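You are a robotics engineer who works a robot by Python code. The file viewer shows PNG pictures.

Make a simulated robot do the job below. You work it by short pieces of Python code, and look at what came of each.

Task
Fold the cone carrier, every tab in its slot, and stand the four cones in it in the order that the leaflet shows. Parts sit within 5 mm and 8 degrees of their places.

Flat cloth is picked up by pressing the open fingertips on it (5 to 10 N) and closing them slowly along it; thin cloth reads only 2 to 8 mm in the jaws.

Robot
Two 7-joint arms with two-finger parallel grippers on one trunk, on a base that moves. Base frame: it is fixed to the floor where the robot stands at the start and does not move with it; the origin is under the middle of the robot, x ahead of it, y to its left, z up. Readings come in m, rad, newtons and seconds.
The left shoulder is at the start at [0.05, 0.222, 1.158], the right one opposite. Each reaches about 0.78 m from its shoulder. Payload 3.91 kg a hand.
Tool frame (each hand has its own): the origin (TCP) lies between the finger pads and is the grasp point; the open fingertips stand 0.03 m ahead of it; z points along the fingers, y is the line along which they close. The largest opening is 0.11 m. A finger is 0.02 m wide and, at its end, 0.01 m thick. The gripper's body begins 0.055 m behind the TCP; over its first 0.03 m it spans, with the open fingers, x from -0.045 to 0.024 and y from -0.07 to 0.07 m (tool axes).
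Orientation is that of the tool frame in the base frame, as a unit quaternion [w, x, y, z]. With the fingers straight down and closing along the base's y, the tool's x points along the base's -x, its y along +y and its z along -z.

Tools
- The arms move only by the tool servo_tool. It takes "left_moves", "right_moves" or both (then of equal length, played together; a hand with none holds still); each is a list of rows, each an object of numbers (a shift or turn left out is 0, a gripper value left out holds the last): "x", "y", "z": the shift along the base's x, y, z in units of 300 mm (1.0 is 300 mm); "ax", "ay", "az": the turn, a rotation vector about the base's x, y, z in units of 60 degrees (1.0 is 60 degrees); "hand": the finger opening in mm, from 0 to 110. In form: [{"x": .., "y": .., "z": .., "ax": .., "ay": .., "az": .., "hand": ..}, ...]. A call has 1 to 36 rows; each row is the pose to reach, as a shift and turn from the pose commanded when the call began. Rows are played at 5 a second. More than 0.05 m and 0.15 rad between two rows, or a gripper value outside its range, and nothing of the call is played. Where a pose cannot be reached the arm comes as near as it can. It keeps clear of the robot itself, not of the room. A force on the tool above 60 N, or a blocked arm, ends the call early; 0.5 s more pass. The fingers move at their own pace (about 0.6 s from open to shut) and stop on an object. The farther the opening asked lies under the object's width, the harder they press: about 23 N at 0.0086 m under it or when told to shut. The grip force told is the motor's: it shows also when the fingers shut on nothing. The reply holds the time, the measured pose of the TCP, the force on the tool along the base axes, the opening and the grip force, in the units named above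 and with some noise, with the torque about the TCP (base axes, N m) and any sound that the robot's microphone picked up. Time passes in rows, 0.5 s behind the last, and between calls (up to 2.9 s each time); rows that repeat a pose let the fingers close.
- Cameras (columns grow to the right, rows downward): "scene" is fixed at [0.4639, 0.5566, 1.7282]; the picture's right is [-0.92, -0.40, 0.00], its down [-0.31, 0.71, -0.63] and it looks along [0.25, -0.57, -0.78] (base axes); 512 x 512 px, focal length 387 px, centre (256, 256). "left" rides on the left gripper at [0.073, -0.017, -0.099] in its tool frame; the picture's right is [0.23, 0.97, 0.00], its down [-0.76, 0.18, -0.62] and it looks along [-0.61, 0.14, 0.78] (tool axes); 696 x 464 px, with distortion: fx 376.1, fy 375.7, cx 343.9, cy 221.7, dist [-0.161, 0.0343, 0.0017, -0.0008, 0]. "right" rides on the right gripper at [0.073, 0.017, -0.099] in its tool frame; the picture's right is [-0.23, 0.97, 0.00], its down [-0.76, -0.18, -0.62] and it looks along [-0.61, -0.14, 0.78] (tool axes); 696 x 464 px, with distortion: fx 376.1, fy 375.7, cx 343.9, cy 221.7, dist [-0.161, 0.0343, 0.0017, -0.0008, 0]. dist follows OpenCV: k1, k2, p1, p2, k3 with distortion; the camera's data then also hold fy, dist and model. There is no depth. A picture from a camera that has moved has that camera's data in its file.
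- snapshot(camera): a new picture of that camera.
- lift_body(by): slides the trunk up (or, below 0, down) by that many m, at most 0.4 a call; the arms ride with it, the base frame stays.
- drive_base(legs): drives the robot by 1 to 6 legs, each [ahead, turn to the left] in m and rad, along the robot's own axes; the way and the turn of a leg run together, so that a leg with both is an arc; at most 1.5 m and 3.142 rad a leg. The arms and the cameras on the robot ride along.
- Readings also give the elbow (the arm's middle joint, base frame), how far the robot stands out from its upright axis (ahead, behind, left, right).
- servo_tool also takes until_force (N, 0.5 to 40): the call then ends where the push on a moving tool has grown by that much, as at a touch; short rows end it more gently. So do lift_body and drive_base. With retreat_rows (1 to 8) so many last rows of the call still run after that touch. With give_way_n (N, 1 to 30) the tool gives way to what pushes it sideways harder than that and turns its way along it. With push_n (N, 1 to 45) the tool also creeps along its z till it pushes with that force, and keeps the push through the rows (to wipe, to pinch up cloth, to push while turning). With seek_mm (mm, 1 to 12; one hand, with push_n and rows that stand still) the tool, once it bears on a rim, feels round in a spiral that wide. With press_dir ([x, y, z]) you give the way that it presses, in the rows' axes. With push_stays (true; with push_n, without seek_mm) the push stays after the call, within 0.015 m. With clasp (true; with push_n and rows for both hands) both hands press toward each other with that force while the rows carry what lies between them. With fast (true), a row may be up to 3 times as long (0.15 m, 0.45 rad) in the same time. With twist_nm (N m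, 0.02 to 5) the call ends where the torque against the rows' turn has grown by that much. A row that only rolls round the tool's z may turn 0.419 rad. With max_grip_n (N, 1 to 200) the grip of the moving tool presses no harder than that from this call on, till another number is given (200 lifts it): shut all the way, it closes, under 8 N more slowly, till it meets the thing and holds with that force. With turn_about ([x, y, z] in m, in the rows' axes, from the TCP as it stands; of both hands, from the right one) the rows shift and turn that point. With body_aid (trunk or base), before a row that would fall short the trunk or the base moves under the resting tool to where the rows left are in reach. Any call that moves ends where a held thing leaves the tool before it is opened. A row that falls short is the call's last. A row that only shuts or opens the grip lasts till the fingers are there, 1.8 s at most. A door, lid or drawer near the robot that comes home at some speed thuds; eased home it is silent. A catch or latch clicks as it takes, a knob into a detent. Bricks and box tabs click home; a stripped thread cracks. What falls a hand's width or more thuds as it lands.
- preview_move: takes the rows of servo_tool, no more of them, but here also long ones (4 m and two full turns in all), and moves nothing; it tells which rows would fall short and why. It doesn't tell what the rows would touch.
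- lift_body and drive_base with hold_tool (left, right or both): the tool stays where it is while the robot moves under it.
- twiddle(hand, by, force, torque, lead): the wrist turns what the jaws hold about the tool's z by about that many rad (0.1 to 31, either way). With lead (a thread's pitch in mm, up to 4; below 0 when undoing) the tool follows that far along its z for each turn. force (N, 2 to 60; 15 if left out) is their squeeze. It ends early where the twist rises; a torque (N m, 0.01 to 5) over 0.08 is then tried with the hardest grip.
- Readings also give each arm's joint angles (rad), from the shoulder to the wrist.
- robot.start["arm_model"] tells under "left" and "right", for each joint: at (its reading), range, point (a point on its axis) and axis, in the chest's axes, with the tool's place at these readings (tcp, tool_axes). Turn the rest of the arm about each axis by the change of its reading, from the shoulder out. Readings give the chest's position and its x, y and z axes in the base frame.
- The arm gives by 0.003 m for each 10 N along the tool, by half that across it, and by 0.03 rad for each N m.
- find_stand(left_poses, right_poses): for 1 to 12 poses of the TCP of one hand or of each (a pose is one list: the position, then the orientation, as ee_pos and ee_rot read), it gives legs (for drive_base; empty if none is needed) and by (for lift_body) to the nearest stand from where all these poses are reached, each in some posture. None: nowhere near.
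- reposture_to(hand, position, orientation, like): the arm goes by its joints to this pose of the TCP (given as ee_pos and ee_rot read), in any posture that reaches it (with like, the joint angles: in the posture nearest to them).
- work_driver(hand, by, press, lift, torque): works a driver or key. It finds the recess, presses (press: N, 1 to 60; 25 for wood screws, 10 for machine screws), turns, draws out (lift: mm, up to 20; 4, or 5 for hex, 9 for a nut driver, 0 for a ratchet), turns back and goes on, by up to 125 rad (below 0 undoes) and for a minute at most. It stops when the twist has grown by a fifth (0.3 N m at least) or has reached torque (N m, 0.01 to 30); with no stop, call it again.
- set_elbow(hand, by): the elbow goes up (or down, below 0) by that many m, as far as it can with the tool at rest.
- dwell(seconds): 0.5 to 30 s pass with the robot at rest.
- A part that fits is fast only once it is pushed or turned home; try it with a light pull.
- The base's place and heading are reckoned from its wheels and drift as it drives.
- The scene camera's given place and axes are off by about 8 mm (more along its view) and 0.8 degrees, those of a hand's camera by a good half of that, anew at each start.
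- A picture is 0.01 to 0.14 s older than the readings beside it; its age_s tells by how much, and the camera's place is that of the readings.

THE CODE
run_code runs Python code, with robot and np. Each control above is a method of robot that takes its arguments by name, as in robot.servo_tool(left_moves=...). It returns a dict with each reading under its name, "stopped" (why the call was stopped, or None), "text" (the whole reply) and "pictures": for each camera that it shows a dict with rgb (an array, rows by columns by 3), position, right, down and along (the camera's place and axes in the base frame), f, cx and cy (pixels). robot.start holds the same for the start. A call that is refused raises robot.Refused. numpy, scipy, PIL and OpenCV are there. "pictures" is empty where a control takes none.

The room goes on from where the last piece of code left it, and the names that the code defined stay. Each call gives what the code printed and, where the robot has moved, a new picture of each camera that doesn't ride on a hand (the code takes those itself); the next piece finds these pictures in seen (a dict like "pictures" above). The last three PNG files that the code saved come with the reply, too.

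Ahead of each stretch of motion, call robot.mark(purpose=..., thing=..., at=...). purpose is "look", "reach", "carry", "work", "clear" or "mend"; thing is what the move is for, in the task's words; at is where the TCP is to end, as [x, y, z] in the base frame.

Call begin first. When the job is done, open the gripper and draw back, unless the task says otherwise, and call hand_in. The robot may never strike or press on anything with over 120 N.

Request:
begin()

```text
The code runs in /workdir/runs/start0.
t: 0.0
left_ee_pos: [0.2976, 0.1693, 1.1656]
left_ee_rot: [0.0, 0.0, 1.0, 0.0]
left_contact_force: [1.0, 0.8, 0.0]
left_moment: [0.0, -0.01, -0.01]
left_finger_gap: 0.11
left_gripper_force: 0.2
left_joint angles: [2.053, 0.85, -1.346, 2.117, -0.97, 1.873, -1.74]
left_elbow: [0.2367, 0.4298, 1.2605]
right_ee_pos: [0.3072, -0.1474, 1.1766]
right_ee_rot: [0.0, 0.0, 1.0, 0.0]
right_contact_force: [0.1, 0.5, -0.3]
right_moment: [0.02, 0.03, 0.03]
right_finger_gap: 0.1099
right_gripper_force: 0.1
right_joint angles: [1.864, 0.71, -1.117, 2.042, -1.033, 2.011, -1.634]
right_elbow: [0.2785, -0.4031, 1.2351]
trunk travel left (down, up): [-0.4, 0.082]
robot x, y, heading: [-0.0007, 0.0019, 0.0]
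stands out: [0.355, 0.293, 0.497, 0.471]
chest position: [0.0003, 0.0004, 1.159]
chest axes: [[1.0, 0.0, 0.0], [0.0, 1.0, 0.0], [0.0, 0.0, 1.0]]
at 0 s; pictures: scene
```

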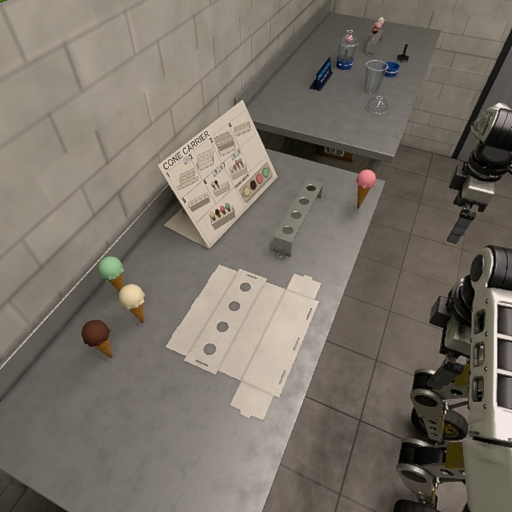

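```python
from PIL import Image
import cv2
print(robot.start.keys())
for k,v in robot.start.items():
    if k not in ('pictures','text'): print(k, v)
def save(p,name,scale=1,crop=None):
    im=p['rgb'] if isinstance(p,dict) else p
    if crop: im=im[crop[1]:crop[3],crop[0]:crop[2]]
    im=Image.fromarray(np.asarray(im).astype(np.uint8))
    if scale!=1: im=im.resize((int(im.width*scale),int(im.height*scale)),Image.LANCZOS)
    im.save(name)
S0=robot.snapshot(camera='scene')['pictures']['scene']
L0=robot.snapshot(camera='left')['pictures']['left']
R0=robot.snapshot(camera='right')['pictures']['right']
for p in (S0,L0,R0): print({k:v for k,v in p.items() if k!='rgb'})
save(S0,'s.png',2);save(L0,'l.png',1.5);save(R0,'r.png',1.5)
```

```text
dict_keys(['stopped', 'text', 't', 'left_ee_pos', 'left_ee_rot', 'left_contact_force', 'left_moment', 'left_finger_gap', 'left_gripper_force', 'left_joint angles', 'left_elbow', 'right_ee_pos', 'right_ee_rot', 'right_contact_force', 'right_moment', 'right_finger_gap', 'right_gripper_force', 'right_joint angles', 'right_elbow', 'trunk travel left (down, up)', 'robot x, y, heading', 'stands out', 'chest position', 'chest axes', 'pictures', 'arm_model'])
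stopped None
t 0.0
left_ee_pos [0.2976, 0.1693, 1.1656]
left_ee_rot [0.0, 0.0, 1.0, 0.0]
left_contact_force [1.0, 0.8, 0.0]
left_moment [0.0, -0.01, -0.01]
left_finger_gap 0.11
left_gripper_force 0.2
left_joint angles [2.053, 0.85, -1.346, 2.117, -0.97, 1.873, -1.74]
left_elbow [0.2367, 0.4298, 1.2605]
right_ee_pos [0.3072, -0.1474, 1.1766]
right_ee_rot [0.0, 0.0, 1.0, 0.0]
right_contact_force [0.1, 0.5, -0.3]
right_moment [0.02, 0.03, 0.03]
right_finger_gap 0.1099
right_gripper_force 0.1
right_joint angles [1.864, 0.71, -1.117, 2.042, -1.033, 2.011, -1.634]
right_elbow [0.2785, -0.4031, 1.2351]
trunk travel left (down, up) [-0.4, 0.082]
robot x, y, heading [-0.0007, 0.0019, 0.0]
stands out [0.355, 0.293, 0.497, 0.471]
chest position [0.0003, 0.0004, 1.159]
chest axes [[1.0, 0.0, 0.0], [0.0, 1.0, 0.0], [0.0, 0.0, 1.0]]
arm_model {'left': {'at': [2.05198, 0.85032, -1.346, 2.11743, -0.96988, 1.87344, -1.74009], 'range': [[-1.15192, 2.96706], [-0.40143, 2.56563], [-2.56563, 2.56563], [0.03491, 2.51327], [-2.86234, 2.86234], [-2.00713, 2.00713], [-3.00197, 3.00197]], 'point': [[0.05, 0.1578, 0.0], [0.05, 0.2222, 0.0], [0.1022, 0.2893, 0.0273], [0.235, 0.433, 0.1016], [0.2656, 0.3526, 0.14], [0.2975, 0.1685, 0.1987], [0.2975, 0.1684, 0.1437]], 'axis': [[0.0, -1.0, 0.0], [-0.4628, 0.0, 0.8865], [-0.5848, -0.7515, -0.3053], [0.5996, -0.147, -0.7867], [-0.1627, 0.94, -0.2997], [0.9853, 0.1707, 0.0004], [-0.0007, 0.0017, 1.0]], 'slides': [False, False, False, False, False, False, False], 'tcp': [0.2976, 0.1681, 0.0087], 'tool_axes': [[-1.0, -0.0022, -0.0007], [-0.0022, 1.0, -0.0017], [0.0007, -0.0017, -1.0]]}, 'right': {'at': [1.86471, 0.70965, -1.11719, 2.04256, -1.03323, 2.00992, -1.63293], 'range': [[-1.15192, 2.96706], [-0.40143, 2.56563], [-2.56563, 2.56563], [0.03491, 2.51327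], [-2.86234, 2.86234], [-2.00713, 2.00713], [-3.00197, 3.00197]], 'point': [[0.05, -0.1578, 0.0], [0.05, -0.2222, 0.0], [0.1148, -0.2804, 0.0196], [0.2747, -0.4025, 0.0772], [0.2968, -0.3247, 0.1256], [0.3078, -0.1477, 0.2088], [0.3078, -0.1478, 0.1538]], 'axis': [[0.0, -1.0, 0.0], [0.2897, 0.0, -0.9571], [0.726, -0.6516, 0.2198], [-0.5337, -0.3325, 0.7776], [0.0563, 0.9035, 0.425], [-0.9981, 0.0622, -0.0001], [0.0, -0.0002, -1.0]], 'slides': [False, False, False, False, False, False, False], 'tcp': [0.3078, -0.1478, 0.0188], 'tool_axes': [[-1.0, 0.0001, 0.0], [0.0001, 1.0, -0.0002], [0.0, -0.0002, -1.0]]}}
{'position': array([0.4639, 0.5566, 1.7282]), 'right': array([-0.9154, -0.4025,  0.    ]), 'down': array([-0.3132,  0.7123, -0.6281]), 'along': array([ 0.2528, -0.575 , -0.7781]), 'f': 386.7, 'cx': 256.0, 'cy': 256.0, 'age_s': 0.096}
{'position': array([0.2236, 0.1503, 1.2648]), 'right': array([-0.229 ,  0.9734, -0.0027]), 'down': array([0.7595, 0.1804, 0.6251]), 'along': array([ 0.6089,  0.1411, -0.7806]), 'f': 376.1, 'cx': 343.9, 'cy': 221.7, 'fy': 375.7, 'dist': array([-0.161 ,  0.0343,  0.0017, -0.0008,  0.    ]), 'model': 'radial', 'age_s': 0.033}
{'position': array([ 0.2335, -0.1305,  1.2758]), 'right': array([2.273e-01, 9.738e-01, 2.000e-04]), 'down': array([ 0.7612, -0.1778,  0.6237]), 'along': array([ 0.6074, -0.1416, -0.7817]), 'f': 376.1, 'cx': 343.9, 'cy': 221.7, 'fy': 375.7, 'dist': array([-0.161 ,  0.0343,  0.0017, -0.0008,  0.    ]), 'model': 'radial', 'age_s': 0.022}
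at 0 s; pictures: s.png, l.png, r.png
```

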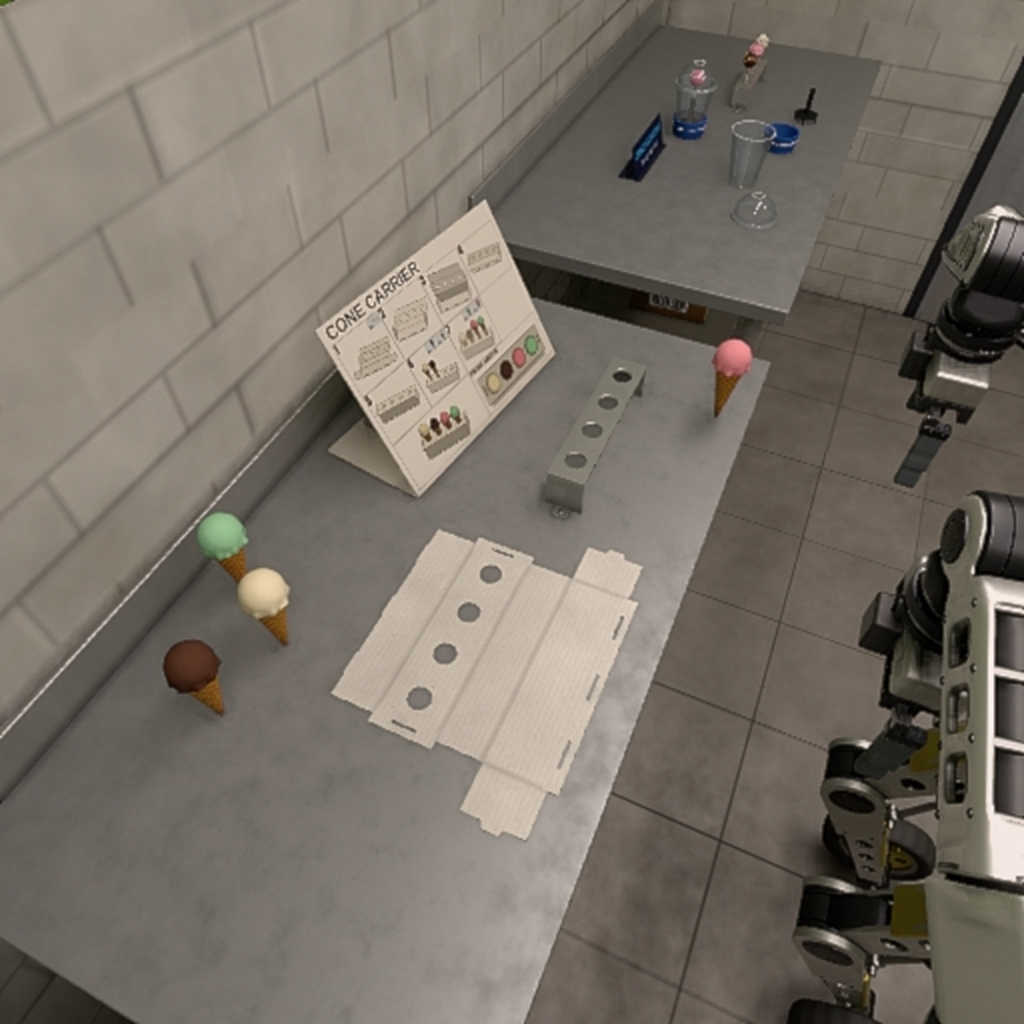

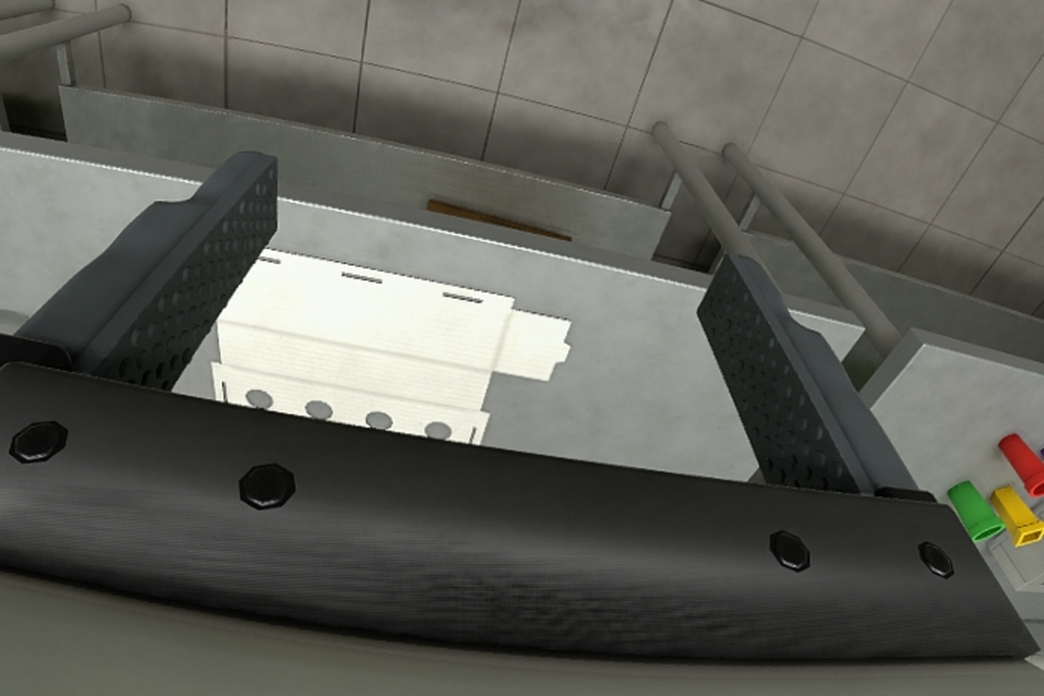

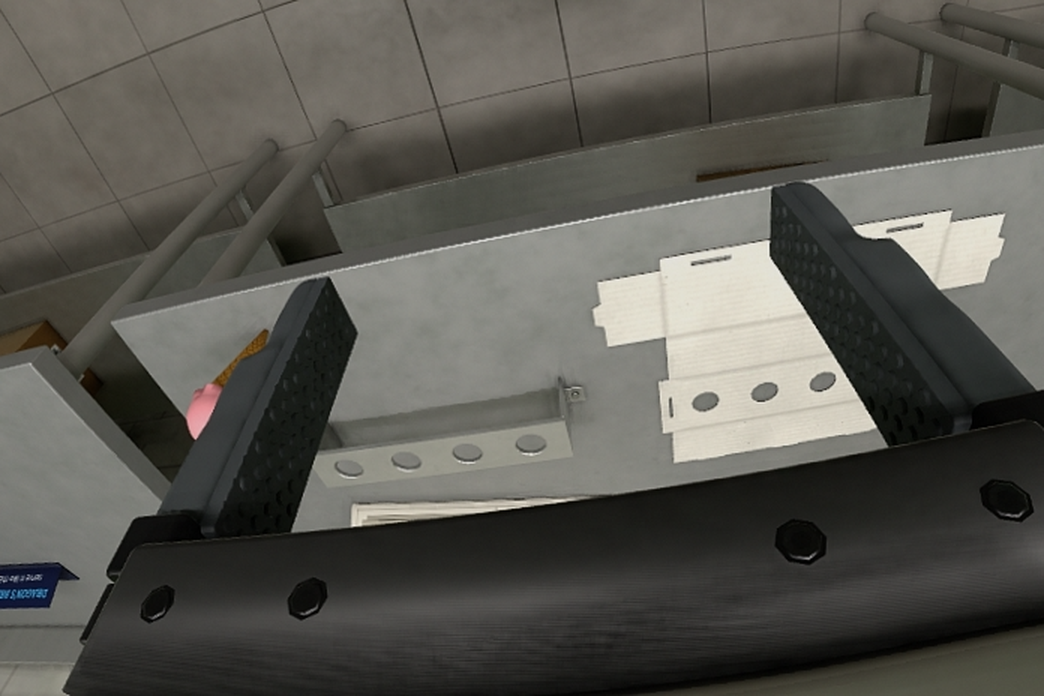

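```python
ims=[robot.snapshot(camera='scene')['pictures']['scene']['rgb'].astype(float) for i in range(16)]
Sm=np.mean(ims,0)
save(Sm,'a.png',7,(150,90,290,255))
save(Sm,'b.png',6,(155,250,335,430))
save(Sm,'c.png',8,(65,245,175,370))
```

```text
at 0 s; pictures: a.png, b.png, c.png
```

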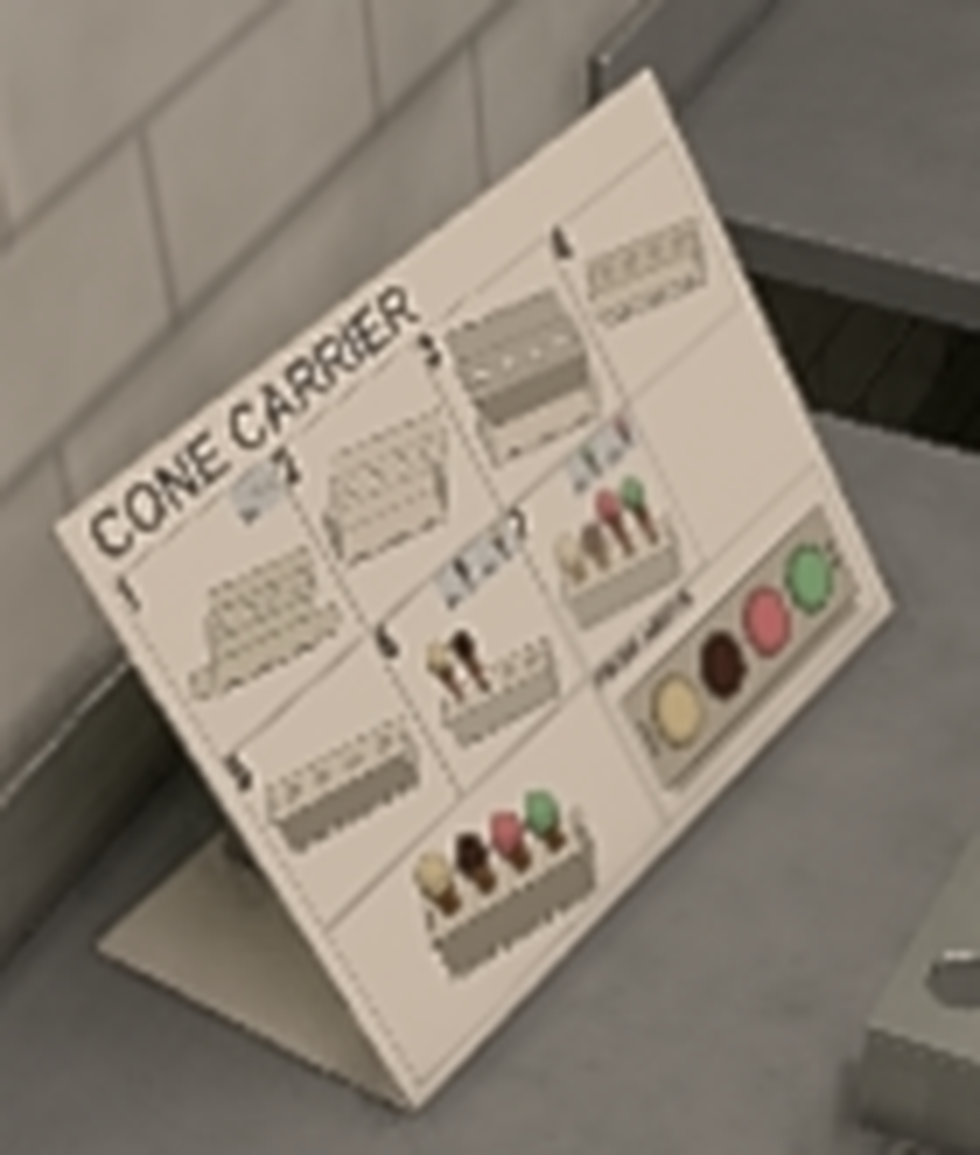

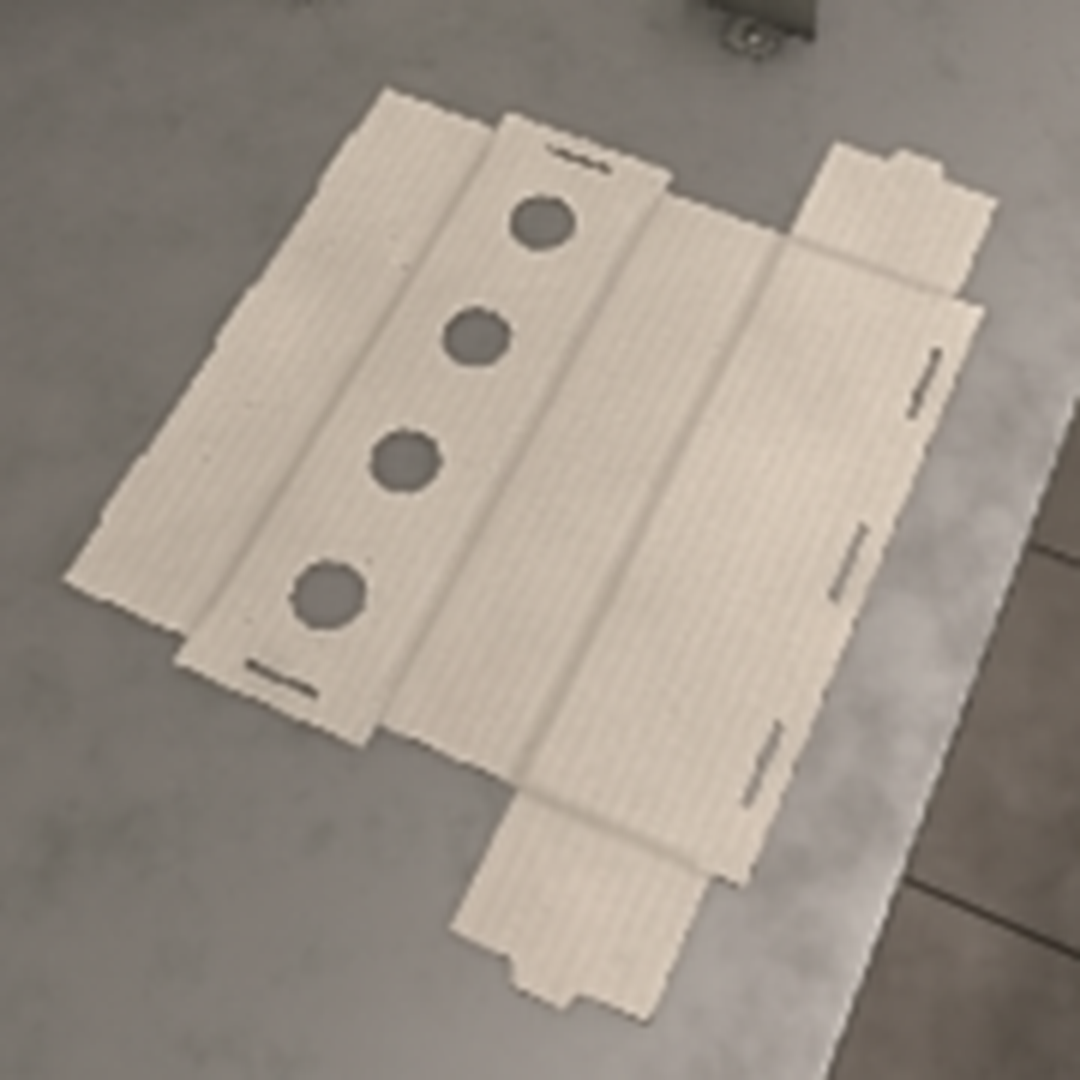

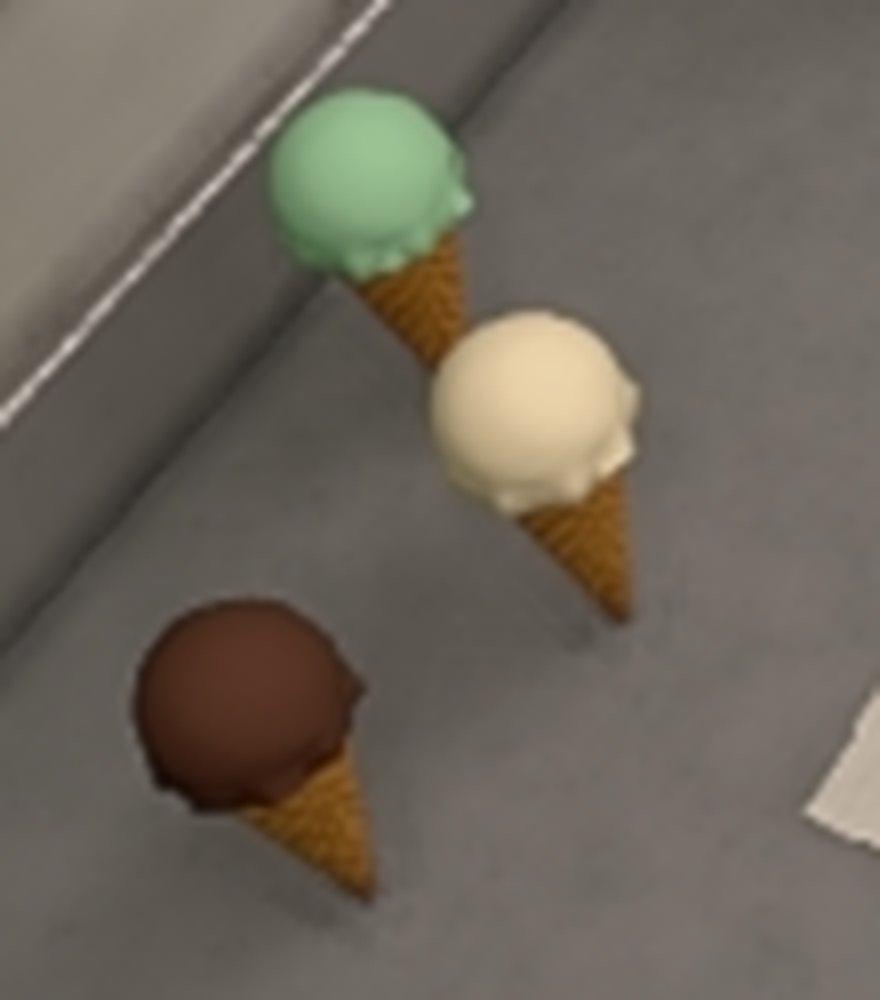

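```python
def K(p): return np.array([[p['f'],0,p['cx']],[0,p.get('fy',p['f']),p['cy']],[0,0,1.]])
def Rc(p):
    M=np.array([p['right'],p['down'],p['along']],float); U,_,Vt=np.linalg.svd(M); return U@Vt
def ray(p,u,v):
    d=np.array(p.get('dist',np.zeros(5)),float)
    xy=cv2.undistortPointsIter(np.array([[[u,v]]],float),K(p),d,None,None,(3,100,1e-9))[0,0]
    r=Rc(p).T@np.array([xy[0],xy[1],1.]); return np.array(p['position'],float), r/np.linalg.norm(r)
def onz(p,u,v,z):
    o,r=ray(p,u,v); return o+r*(z-o[2])/r[2]
def proj(p,P):
    P=np.atleast_2d(np.array(P,float)); c=(P-p['position'])@Rc(p).T
    x=c[:,0]/c[:,2];y=c[:,1]/c[:,2]; d=p.get('dist',np.zeros(5)); r2=x*x+y*y
    f=1+d[0]*r2+d[1]*r2**2+d[4]*r2**3
    xd=x*f+2*d[2]*x*y+d[3]*(r2+2*x*x); yd=y*f+d[2]*(r2+2*y*y)+2*d[3]*x*y
    return np.c_[p['f']*xd+p['cx'],p.get('fy',p['f'])*yd+p['cy']]
def tri(obs):
    A=np.zeros((3,3));b=np.zeros(3)
    rs=[ray(*o) for o in obs]
    for o,r in rs:
        M=np.eye(3)-np.outer(r,r);A+=M;b+=M@o
    P=np.linalg.solve(A,b)
    return P,[np.linalg.norm(np.cross(P-o,r)) for o,r in rs]
def b2(u,v): return (155+u/6-0.5,250+v/6-0.5)
def h2(u,v): return (u/1.5-0.5,v/1.5-0.5)
hs=[(542,223),(477,337),(406,461),(329,595)]
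hl=[(259,398),(319,409),(379,420),(438,430)]
hr=[(705,401),(764,391),(822,381)]
for i in range(4):
    ob=[(S0,*b2(*hs[i])),(L0,*h2(*hl[i]))]
    print(tri(ob))
    if i<3:
        print('  ',tri([(S0,*b2(*hs[i])),(R0,*h2(*hr[i]))]), tri([(L0,*h2(*hl[i])),(R0,*h2(*hr[i]))]))
src=np.float32([[55,525],[648,68],[893,607],[415,1108]])/7+np.float32([150,90])-0.5
W,H=1200,950
M=cv2.getPerspectiveTransform(src,np.float32([[0,0],[W,0],[W,H],[0,H]]))
save(np.clip(cv2.warpPerspective(Sm,M,(W,H),flags=cv2.INTER_LANCZOS4)*1.15,0,255),'a.png')
```

```text
(array([ 0.75814569, -0.03616369,  0.78743766]), [np.float64(0.014595666890164229), np.float64(0.014595666890164224)])
   (array([ 0.75216008, -0.01494113,  0.80100786]), [np.float64(0.004293130283865005), np.float64(0.004293130283865102)]) (array([ 0.70685497, -0.02765056,  0.84470776]), [np.float64(0.0015380156159527098), np.float64(0.0015380156159528315)])
(array([0.75966229, 0.03718041, 0.78688279]), [np.float64(0.01333488835826533), np.float64(0.013334888358265337)])
   (array([0.75210344, 0.0571201 , 0.80254604]), [np.float64(0.0036168374176633713), np.float64(0.0036168374176634515)]) (array([0.70882389, 0.03914721, 0.84344837]), [np.float64(0.0016550745858365358), np.float64(0.0016550745858367965)])
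(array([0.76103454, 0.11114221, 0.78700983]), [np.float64(0.012432594156221525), np.float64(0.01243259415622152)])
   (array([0.7524447 , 0.12917516, 0.80373888]), [np.float64(0.003200800492012285), np.float64(0.003200800492012573)]) (array([0.71083812, 0.10620013, 0.84257745]), [np.float64(0.001653951232608883), np.float64(0.0016539512326088097)])
(array([0.76257848, 0.18467263, 0.78639345]), [np.float64(0.0115542914097408), np.float64(0.011554291409740873)])
at 0 s; pictures: a.png
```

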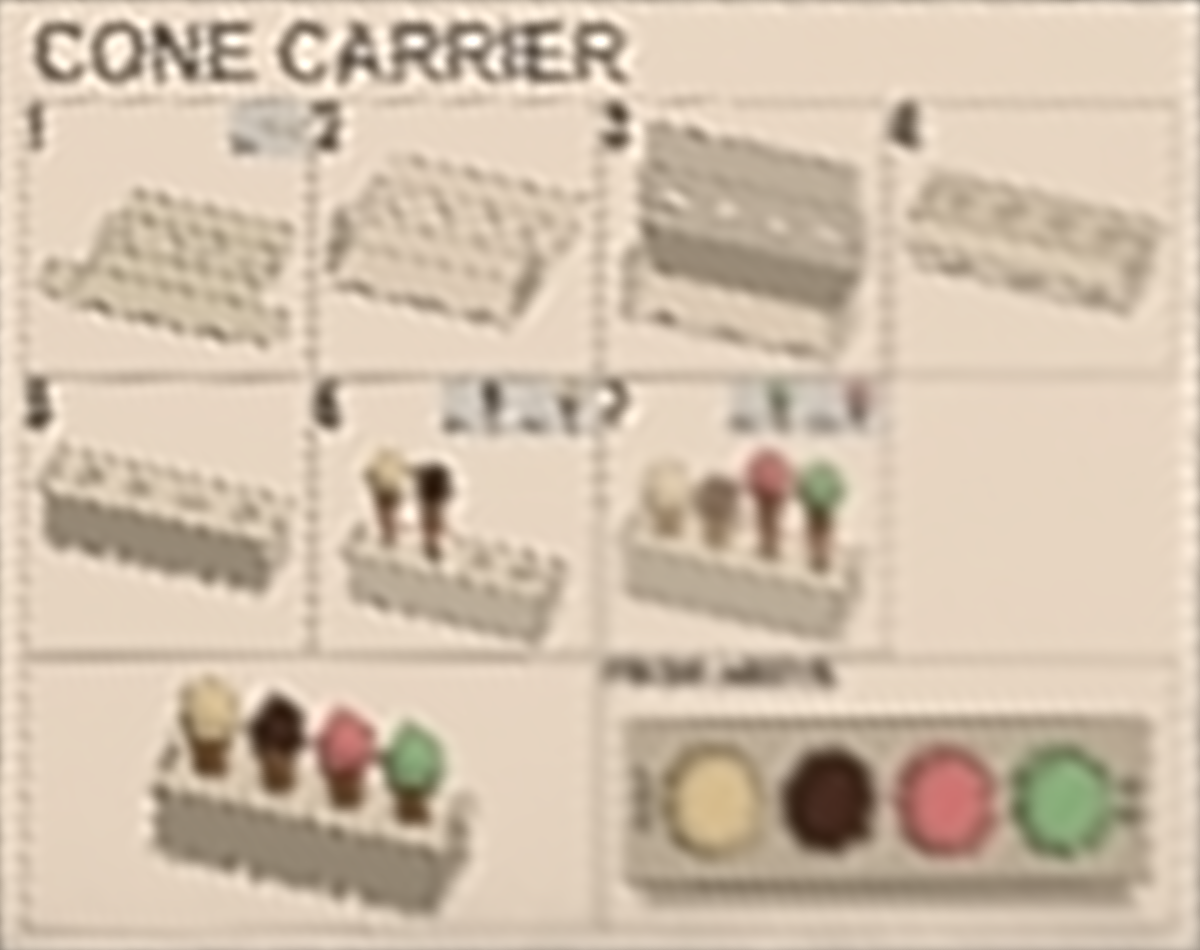

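```python
def avg(cam,n=8):
    ps=[robot.snapshot(camera=cam)['pictures'][cam] for i in range(n)]
    p=dict(ps[-1]); p['rgb']=np.mean([q['rgb'].astype(float) for q in ps],0)
    for k in ('position','right','down','along'): p[k]=np.mean([q[k] for q in ps],0)
    return p
S0=avg('scene',12);L0=avg('left');R0=avg('right')
def zoom(p,name,crop,scale,gamma=1.0,grid=10,pts=None,lo=0,hi=255):
    im=p['rgb'] if isinstance(p,dict) else p
    im=np.asarray(im,float)[crop[1]:crop[3],crop[0]:crop[2]]
    im=255*np.clip((im-lo)/(hi-lo),0,1)**gamma
    im=cv2.resize(im,None,fx=scale,fy=scale,interpolation=cv2.INTER_CUBIC)
    im=np.ascontiguousarray(np.clip(im,0,255).astype(np.uint8))
    if grid:
        for u in range((crop[0]+grid-1)//grid*grid,crop[2],grid):
            x=int((u-crop[0]+.5)*scale); cv2.line(im,(x,0),(x,6),(255,255,0),1)
            if u%(2*grid)==0: cv2.putText(im,str(u),(x-12,18),0,0.4,(255,255,0),1)
        for v in range((crop[1]+grid-1)//grid*grid,crop[3],grid):
            y=int((v-crop[1]+.5)*scale); cv2.line(im,(0,y),(6,y),(255,255,0),1)
            if v%(2*grid)==0: cv2.putText(im,str(v),(8,y+4),0,0.4,(255,255,0),1)
    if pts is not None:
        for u,v in pts:
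            if np.isfinite(u) and abs(u)<5000 and abs(v)<5000: cv2.circle(im,(int(round((u-crop[0]+.5)*scale)),int(round((v-crop[1]+.5)*scale))),2,(255,0,0),-1)
    Image.fromarray(im).save(name)
zoom(L0,'a.png',(130,150,390,310),5,gamma=2)
zoom(R0,'b.png',(385,130,680,320),5,gamma=1.5)
zoom(R0,'c.png',(60,180,400,360),4)
```

```text
at 0 s; pictures: a.png, b.png, c.png
```

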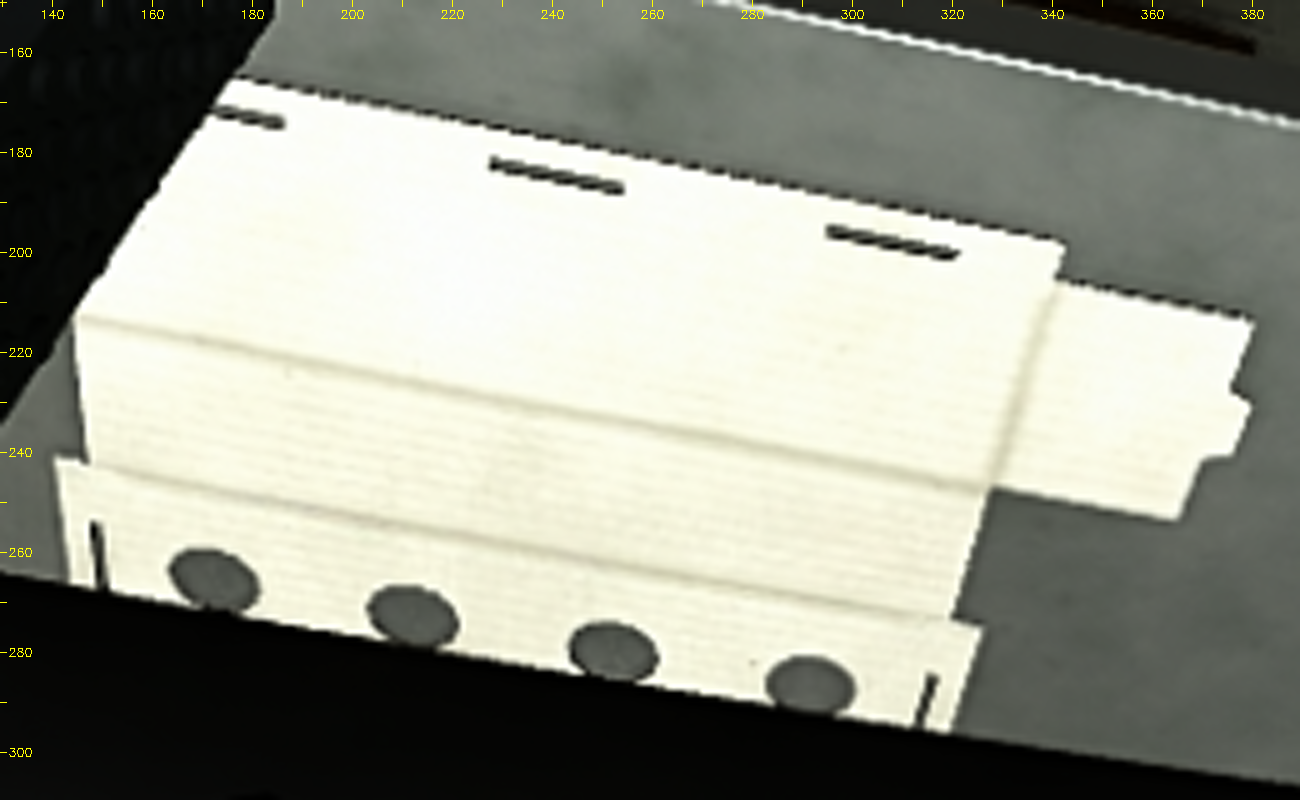

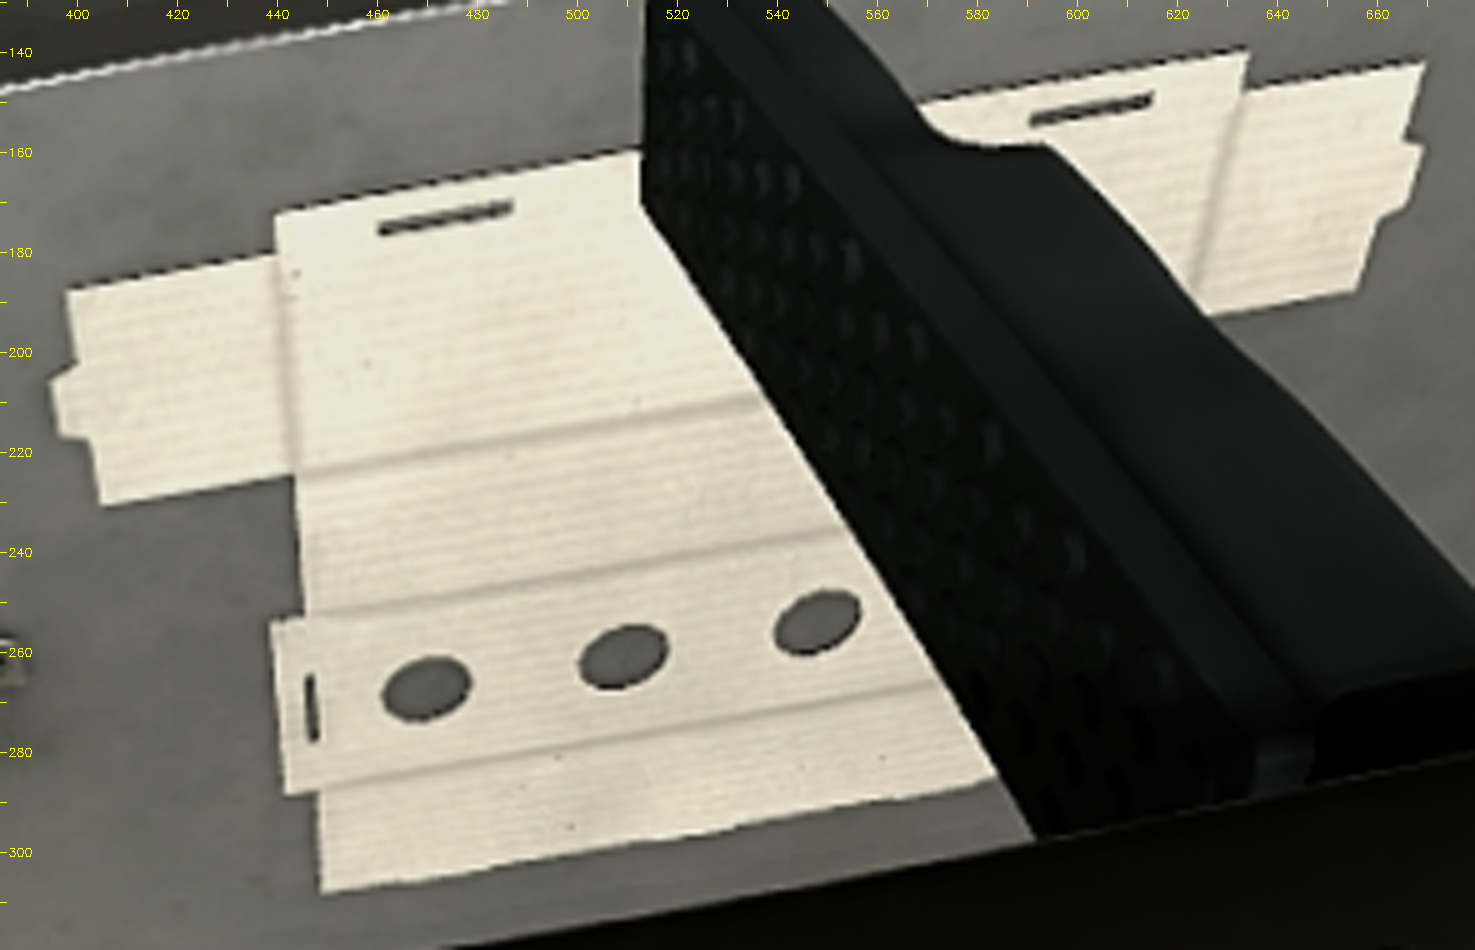

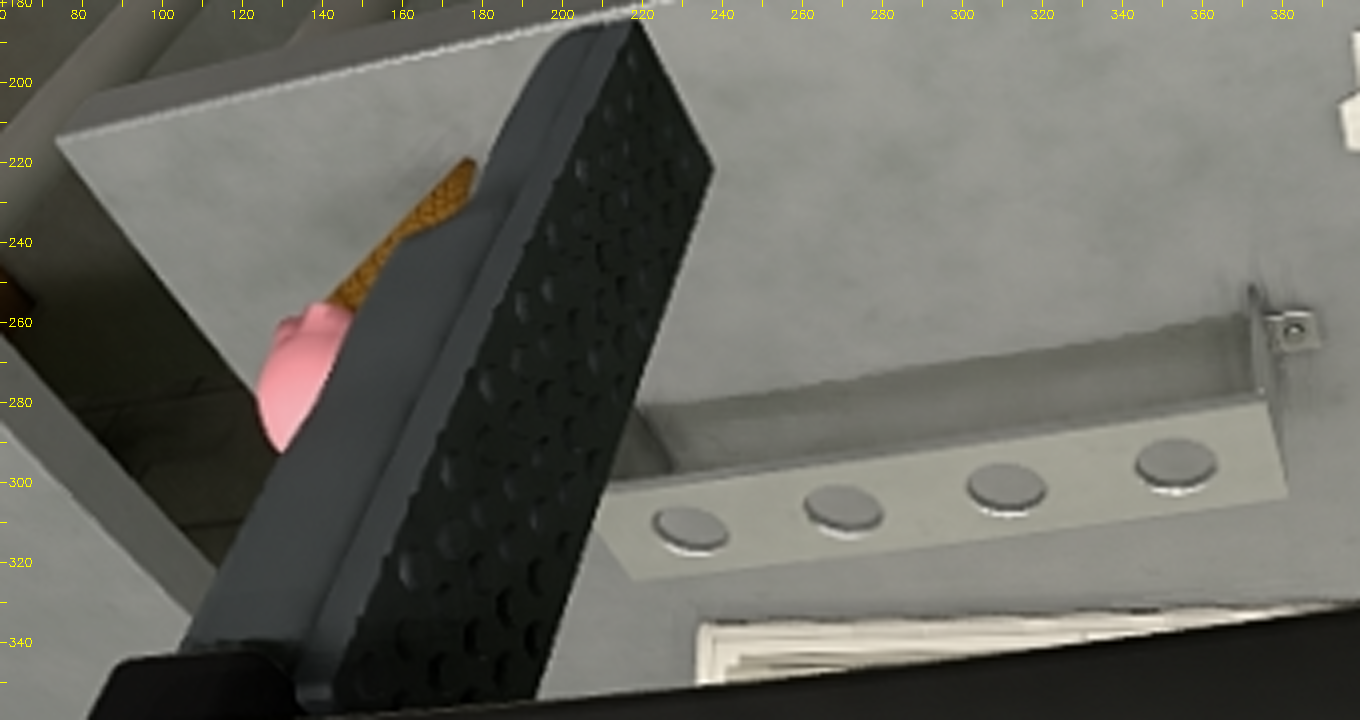

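```python
from scipy.optimize import least_squares
from scipy.spatial.transform import Rotation as Rot
def Lz(u,v): return (130+u/5-.5,150+v/5-.5)
def Rz(u,v): return (385+u/5-.5,130+v/5-.5)
def Rz2(u,v): return (60+u/4-.5,180+v/4-.5)
def s2(u,v): return (u/2-.5,v/2-.5)
pts={
'h1':dict(S=b2(542,223),L=Lz(214,581),R=Rz(426,689)),
'h2':dict(S=b2(477,337),L=Lz(413,617),R=Rz(624,657)),
'h3':dict(S=b2(406,461),L=Lz(613,652),R=Rz(817,622)),
'h4':dict(S=b2(329,595),L=Lz(810,686)),
's1':dict(S=b2(925,383),R=Rz(446,218)),
's2':dict(S=b2(849,563),L=Lz(556,175)),
's3':dict(S=b2(762,764),L=Lz(892,243),R=Rz(1092,110)),
'flR':dict(S=b2(986,309),R=Rz(274,214)),
'flL':dict(S=b2(748,886),L=Lz(1066,243),R=Rz(1250,50)),
'eRn':dict(S=b2(999,202),R=Rz(66,291)),
'eRf':dict(S=b2(836,141),R=Rz(101,506)),
'eLn':dict(S=b2(647,1023),L=Lz(1256,322),R=Rz(1427,64)),
'eLf':dict(S=b2(449,930),L=Lz(1178,521),R=Rz(1356,291)),
'cR':dict(S=b2(789,235),R=Rz(295,474)),
'cL':dict(S=b2(514,786),L=Lz(989,486),R=Rz(1209,316)),
'tRn':dict(S=b2(673,175),L=Lz(53,456),R=Rz(269,622)),
'tRf':dict(S=b2(507,112),R=Rz(285,796)),
'tLn':dict(S=b2(364,748),L=Lz(983,627)),
'tLf':dict(S=b2(173,660)),
'fR':dict(S=b2(386,87),R=Rz(321,893)),
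'fL':dict(S=b2(62,579)),
'tsR':dict(S=b2(580,159),R=Rz(311,708)),
'tsL':dict(S=b2(282,678)),
'corner':dict(S=s2(769,363),R=Rz2(56,140)),
}
free={'r1':dict(S=s2(576.5,460),R=Rz2(1176,464)),'r2':dict(S=s2(592.5,430),R=Rz2(1007,487)),'r3':dict(S=s2(608,402),R=Rz2(843,508)),'r4':dict(S=s2(622.5,375),R=Rz2(690,528))}
cams={'S':S0,'L':L0,'R':R0}
def adj(p,x):
    q=dict(p); R=Rot.from_rotvec(x[3:6]).as_matrix()
    q['position']=p['position']+x[:3]
    for k in ('right','down','along'): q[k]=R@p[k]
    return q
names=list(pts); fn=list(free)
def res(x,zfix=None):
    c={k:adj(cams[k],x[6*i:6*i+6]) for i,k in enumerate('SLR')}
    z=x[18]; r=[]
    for j,n in enumerate(names):
        P=[x[19+2*j],x[20+2*j],z]
        for k,uv in pts[n].items(): r+=list((proj(c[k],P)[0]-uv)/0.4)
    o=19+2*len(names)
    for j,n in enumerate(fn):
        P=[x[o+1+2*j],x[o+2+2*j],x[o]]
        for k,uv in free[n].items(): r+=list((proj(c[k],P)[0]-uv)/0.5)
    r+=list(x[:3]/0.008)+list(x[3:6]/0.010)
    for i in (1,2): r+=list(x[6*i:6*i+3]/0.004)+list(x[6*i+3:6*i+6]/0.007)
    return np.array(r)
x0=np.r_[np.zeros(18),0.82,np.concatenate([onz(S0,*pts[n]['S'],0.82)[:2] for n in names]),0.88,np.concatenate([onz(S0,*free[n]['S'],0.88)[:2] for n in fn])]
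sol=least_squares(res,x0); x=sol.x
np.set_printoptions(precision=4,suppress=True,linewidth=150)
cov=np.linalg.inv(sol.jac.T@sol.jac)
print(sol.cost,x[:18].reshape(3,6),x[18],np.sqrt(cov[18,18]),x[19+2*len(names):])
for j,n in enumerate(names): print(n,x[19+2*j:21+2*j])
```

```text
61.738352483515925 [[-0.0052 -0.0053  0.0014 -0.0151  0.0018 -0.0002]
 [ 0.0035  0.0037  0.0004  0.0071  0.0043  0.0061]
 [-0.0022 -0.0024 -0.0007 -0.0107  0.0005 -0.0047]] 0.813466144196006 0.006234661836984206 [ 0.8793  0.6904 -0.2307  0.6898 -0.3015  0.6889 -0.3732  0.6889 -0.4447]
h1 [ 0.7412 -0.0292]
h2 [0.7418 0.0419]
h3 [0.7421 0.113 ]
h4 [0.743  0.1845]
s1 [ 0.5439 -0.0188]
s2 [0.5442 0.0802]
s3 [0.5459 0.1788]
flR [ 0.5315 -0.0685]
flL [0.534  0.2279]
eRn [ 0.5447 -0.131 ]
eRf [ 0.6294 -0.1323]
eLn [0.5493 0.291 ]
eLf [0.6338 0.29  ]
cR [ 0.6302 -0.0697]
cL [0.6326 0.2302]
tRn [ 0.6944 -0.0822]
tRf [ 0.7857 -0.0831]
tLn [0.6981 0.2386]
tLf [0.7886 0.2372]
fR [ 0.8479 -0.0725]
fL [0.851  0.2245]
tsR [ 0.7402 -0.0709]
tsL [0.743  0.2257]
corner [ 0.4707 -0.6687]
at 0 s; pictures: none, as the robot has not moved
```

```python
C0={k:adj(cams[k],x[6*i:6*i+6]) for i,k in enumerate('SLR')}
ZT=x[18]
def top(p,z,xr,yr,res=0.0004,grid=0.02,gamma=1,lo=0,hi=255):
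    xs=np.arange(xr[1],xr[0],-res); ys=np.arange(yr[1],yr[0],-res)
    X,Y=np.meshgrid(xs,ys,indexing='ij')
    uv=proj(p,np.c_[X.ravel(),Y.ravel(),np.full(X.size,z)]).astype(np.float32)
    im=cv2.remap(np.asarray(p['rgb'],np.float32),uv[:,0].reshape(X.shape),uv[:,1].reshape(X.shape),cv2.INTER_CUBIC)
    im=255*np.clip((im-lo)/(hi-lo),0,1)**gamma
    im=np.ascontiguousarray(np.clip(im,0,255).astype(np.uint8))
    if grid:
        for xx in np.arange(np.ceil(xr[0]/grid)*grid,xr[1],grid):
            r=int(round((xr[1]-xx)/res)); cv2.line(im,(0,r),(8,r),(255,0,0),1); cv2.putText(im,'%.2f'%xx,(10,r+4),0,0.35,(255,0,0),1)
        for yy in np.arange(np.ceil(yr[0]/grid)*grid,yr[1],grid):
            c=int(round((yr[1]-yy)/res)); cv2.line(im,(c,0),(c,8),(255,0,0),1); cv2.putText(im,'%.2f'%yy,(c-14,20),0,0.35,(255,0,0),1)
    return im
save(top(C0['S'],ZT,(0.45,0.9),(-0.18,0.34)),'a.png')
save(top(C0['R'],ZT,(0.45,0.9),(-0.18,0.34)),'b.png')
save(top(C0['S'],ZT,(0.35,1.25),(-0.75,0.75),res=0.001,grid=0.05),'c.png')
def c2(u,v): return (65+u/8-.5,245+v/8-.5)
for n,tip,ctr in (('van',c2(623,620),c2(531,408)),('cho',c2(370,897),c2(246,703)),('mint',None,c2(364,180)),('pink',s2(717,415),s2(732,357))):
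    if tip:
        T=onz(C0['S'],*tip,ZT); o,r=ray(C0['S'],*ctr); t=((T-o)[:2]@r[:2])/(r[:2]@r[:2]); print(n,T,o+t*r)
    else: print(n,onz(C0['S'],*ctr,ZT+0.125))
print(tri([(C0['S'],*s2(717,415)),(C0['R'],*Rz2(470,160))]))
```

```text
van [0.944  0.1889 0.8135] [0.9441 0.189  0.9409]
cho [0.9597 0.3047 0.8135] [0.9597 0.3046 0.9392]
mint [1.0469 0.1364 0.9385]
pink [ 0.5249 -0.4915  0.8135] [ 0.5274 -0.4914  0.9388]
(array([ 0.524 , -0.4861,  0.8163]), [np.float64(0.0016238019727426417), np.float64(0.0016238019727426644)])
at 0 s; pictures: a.png, b.png, c.png
```

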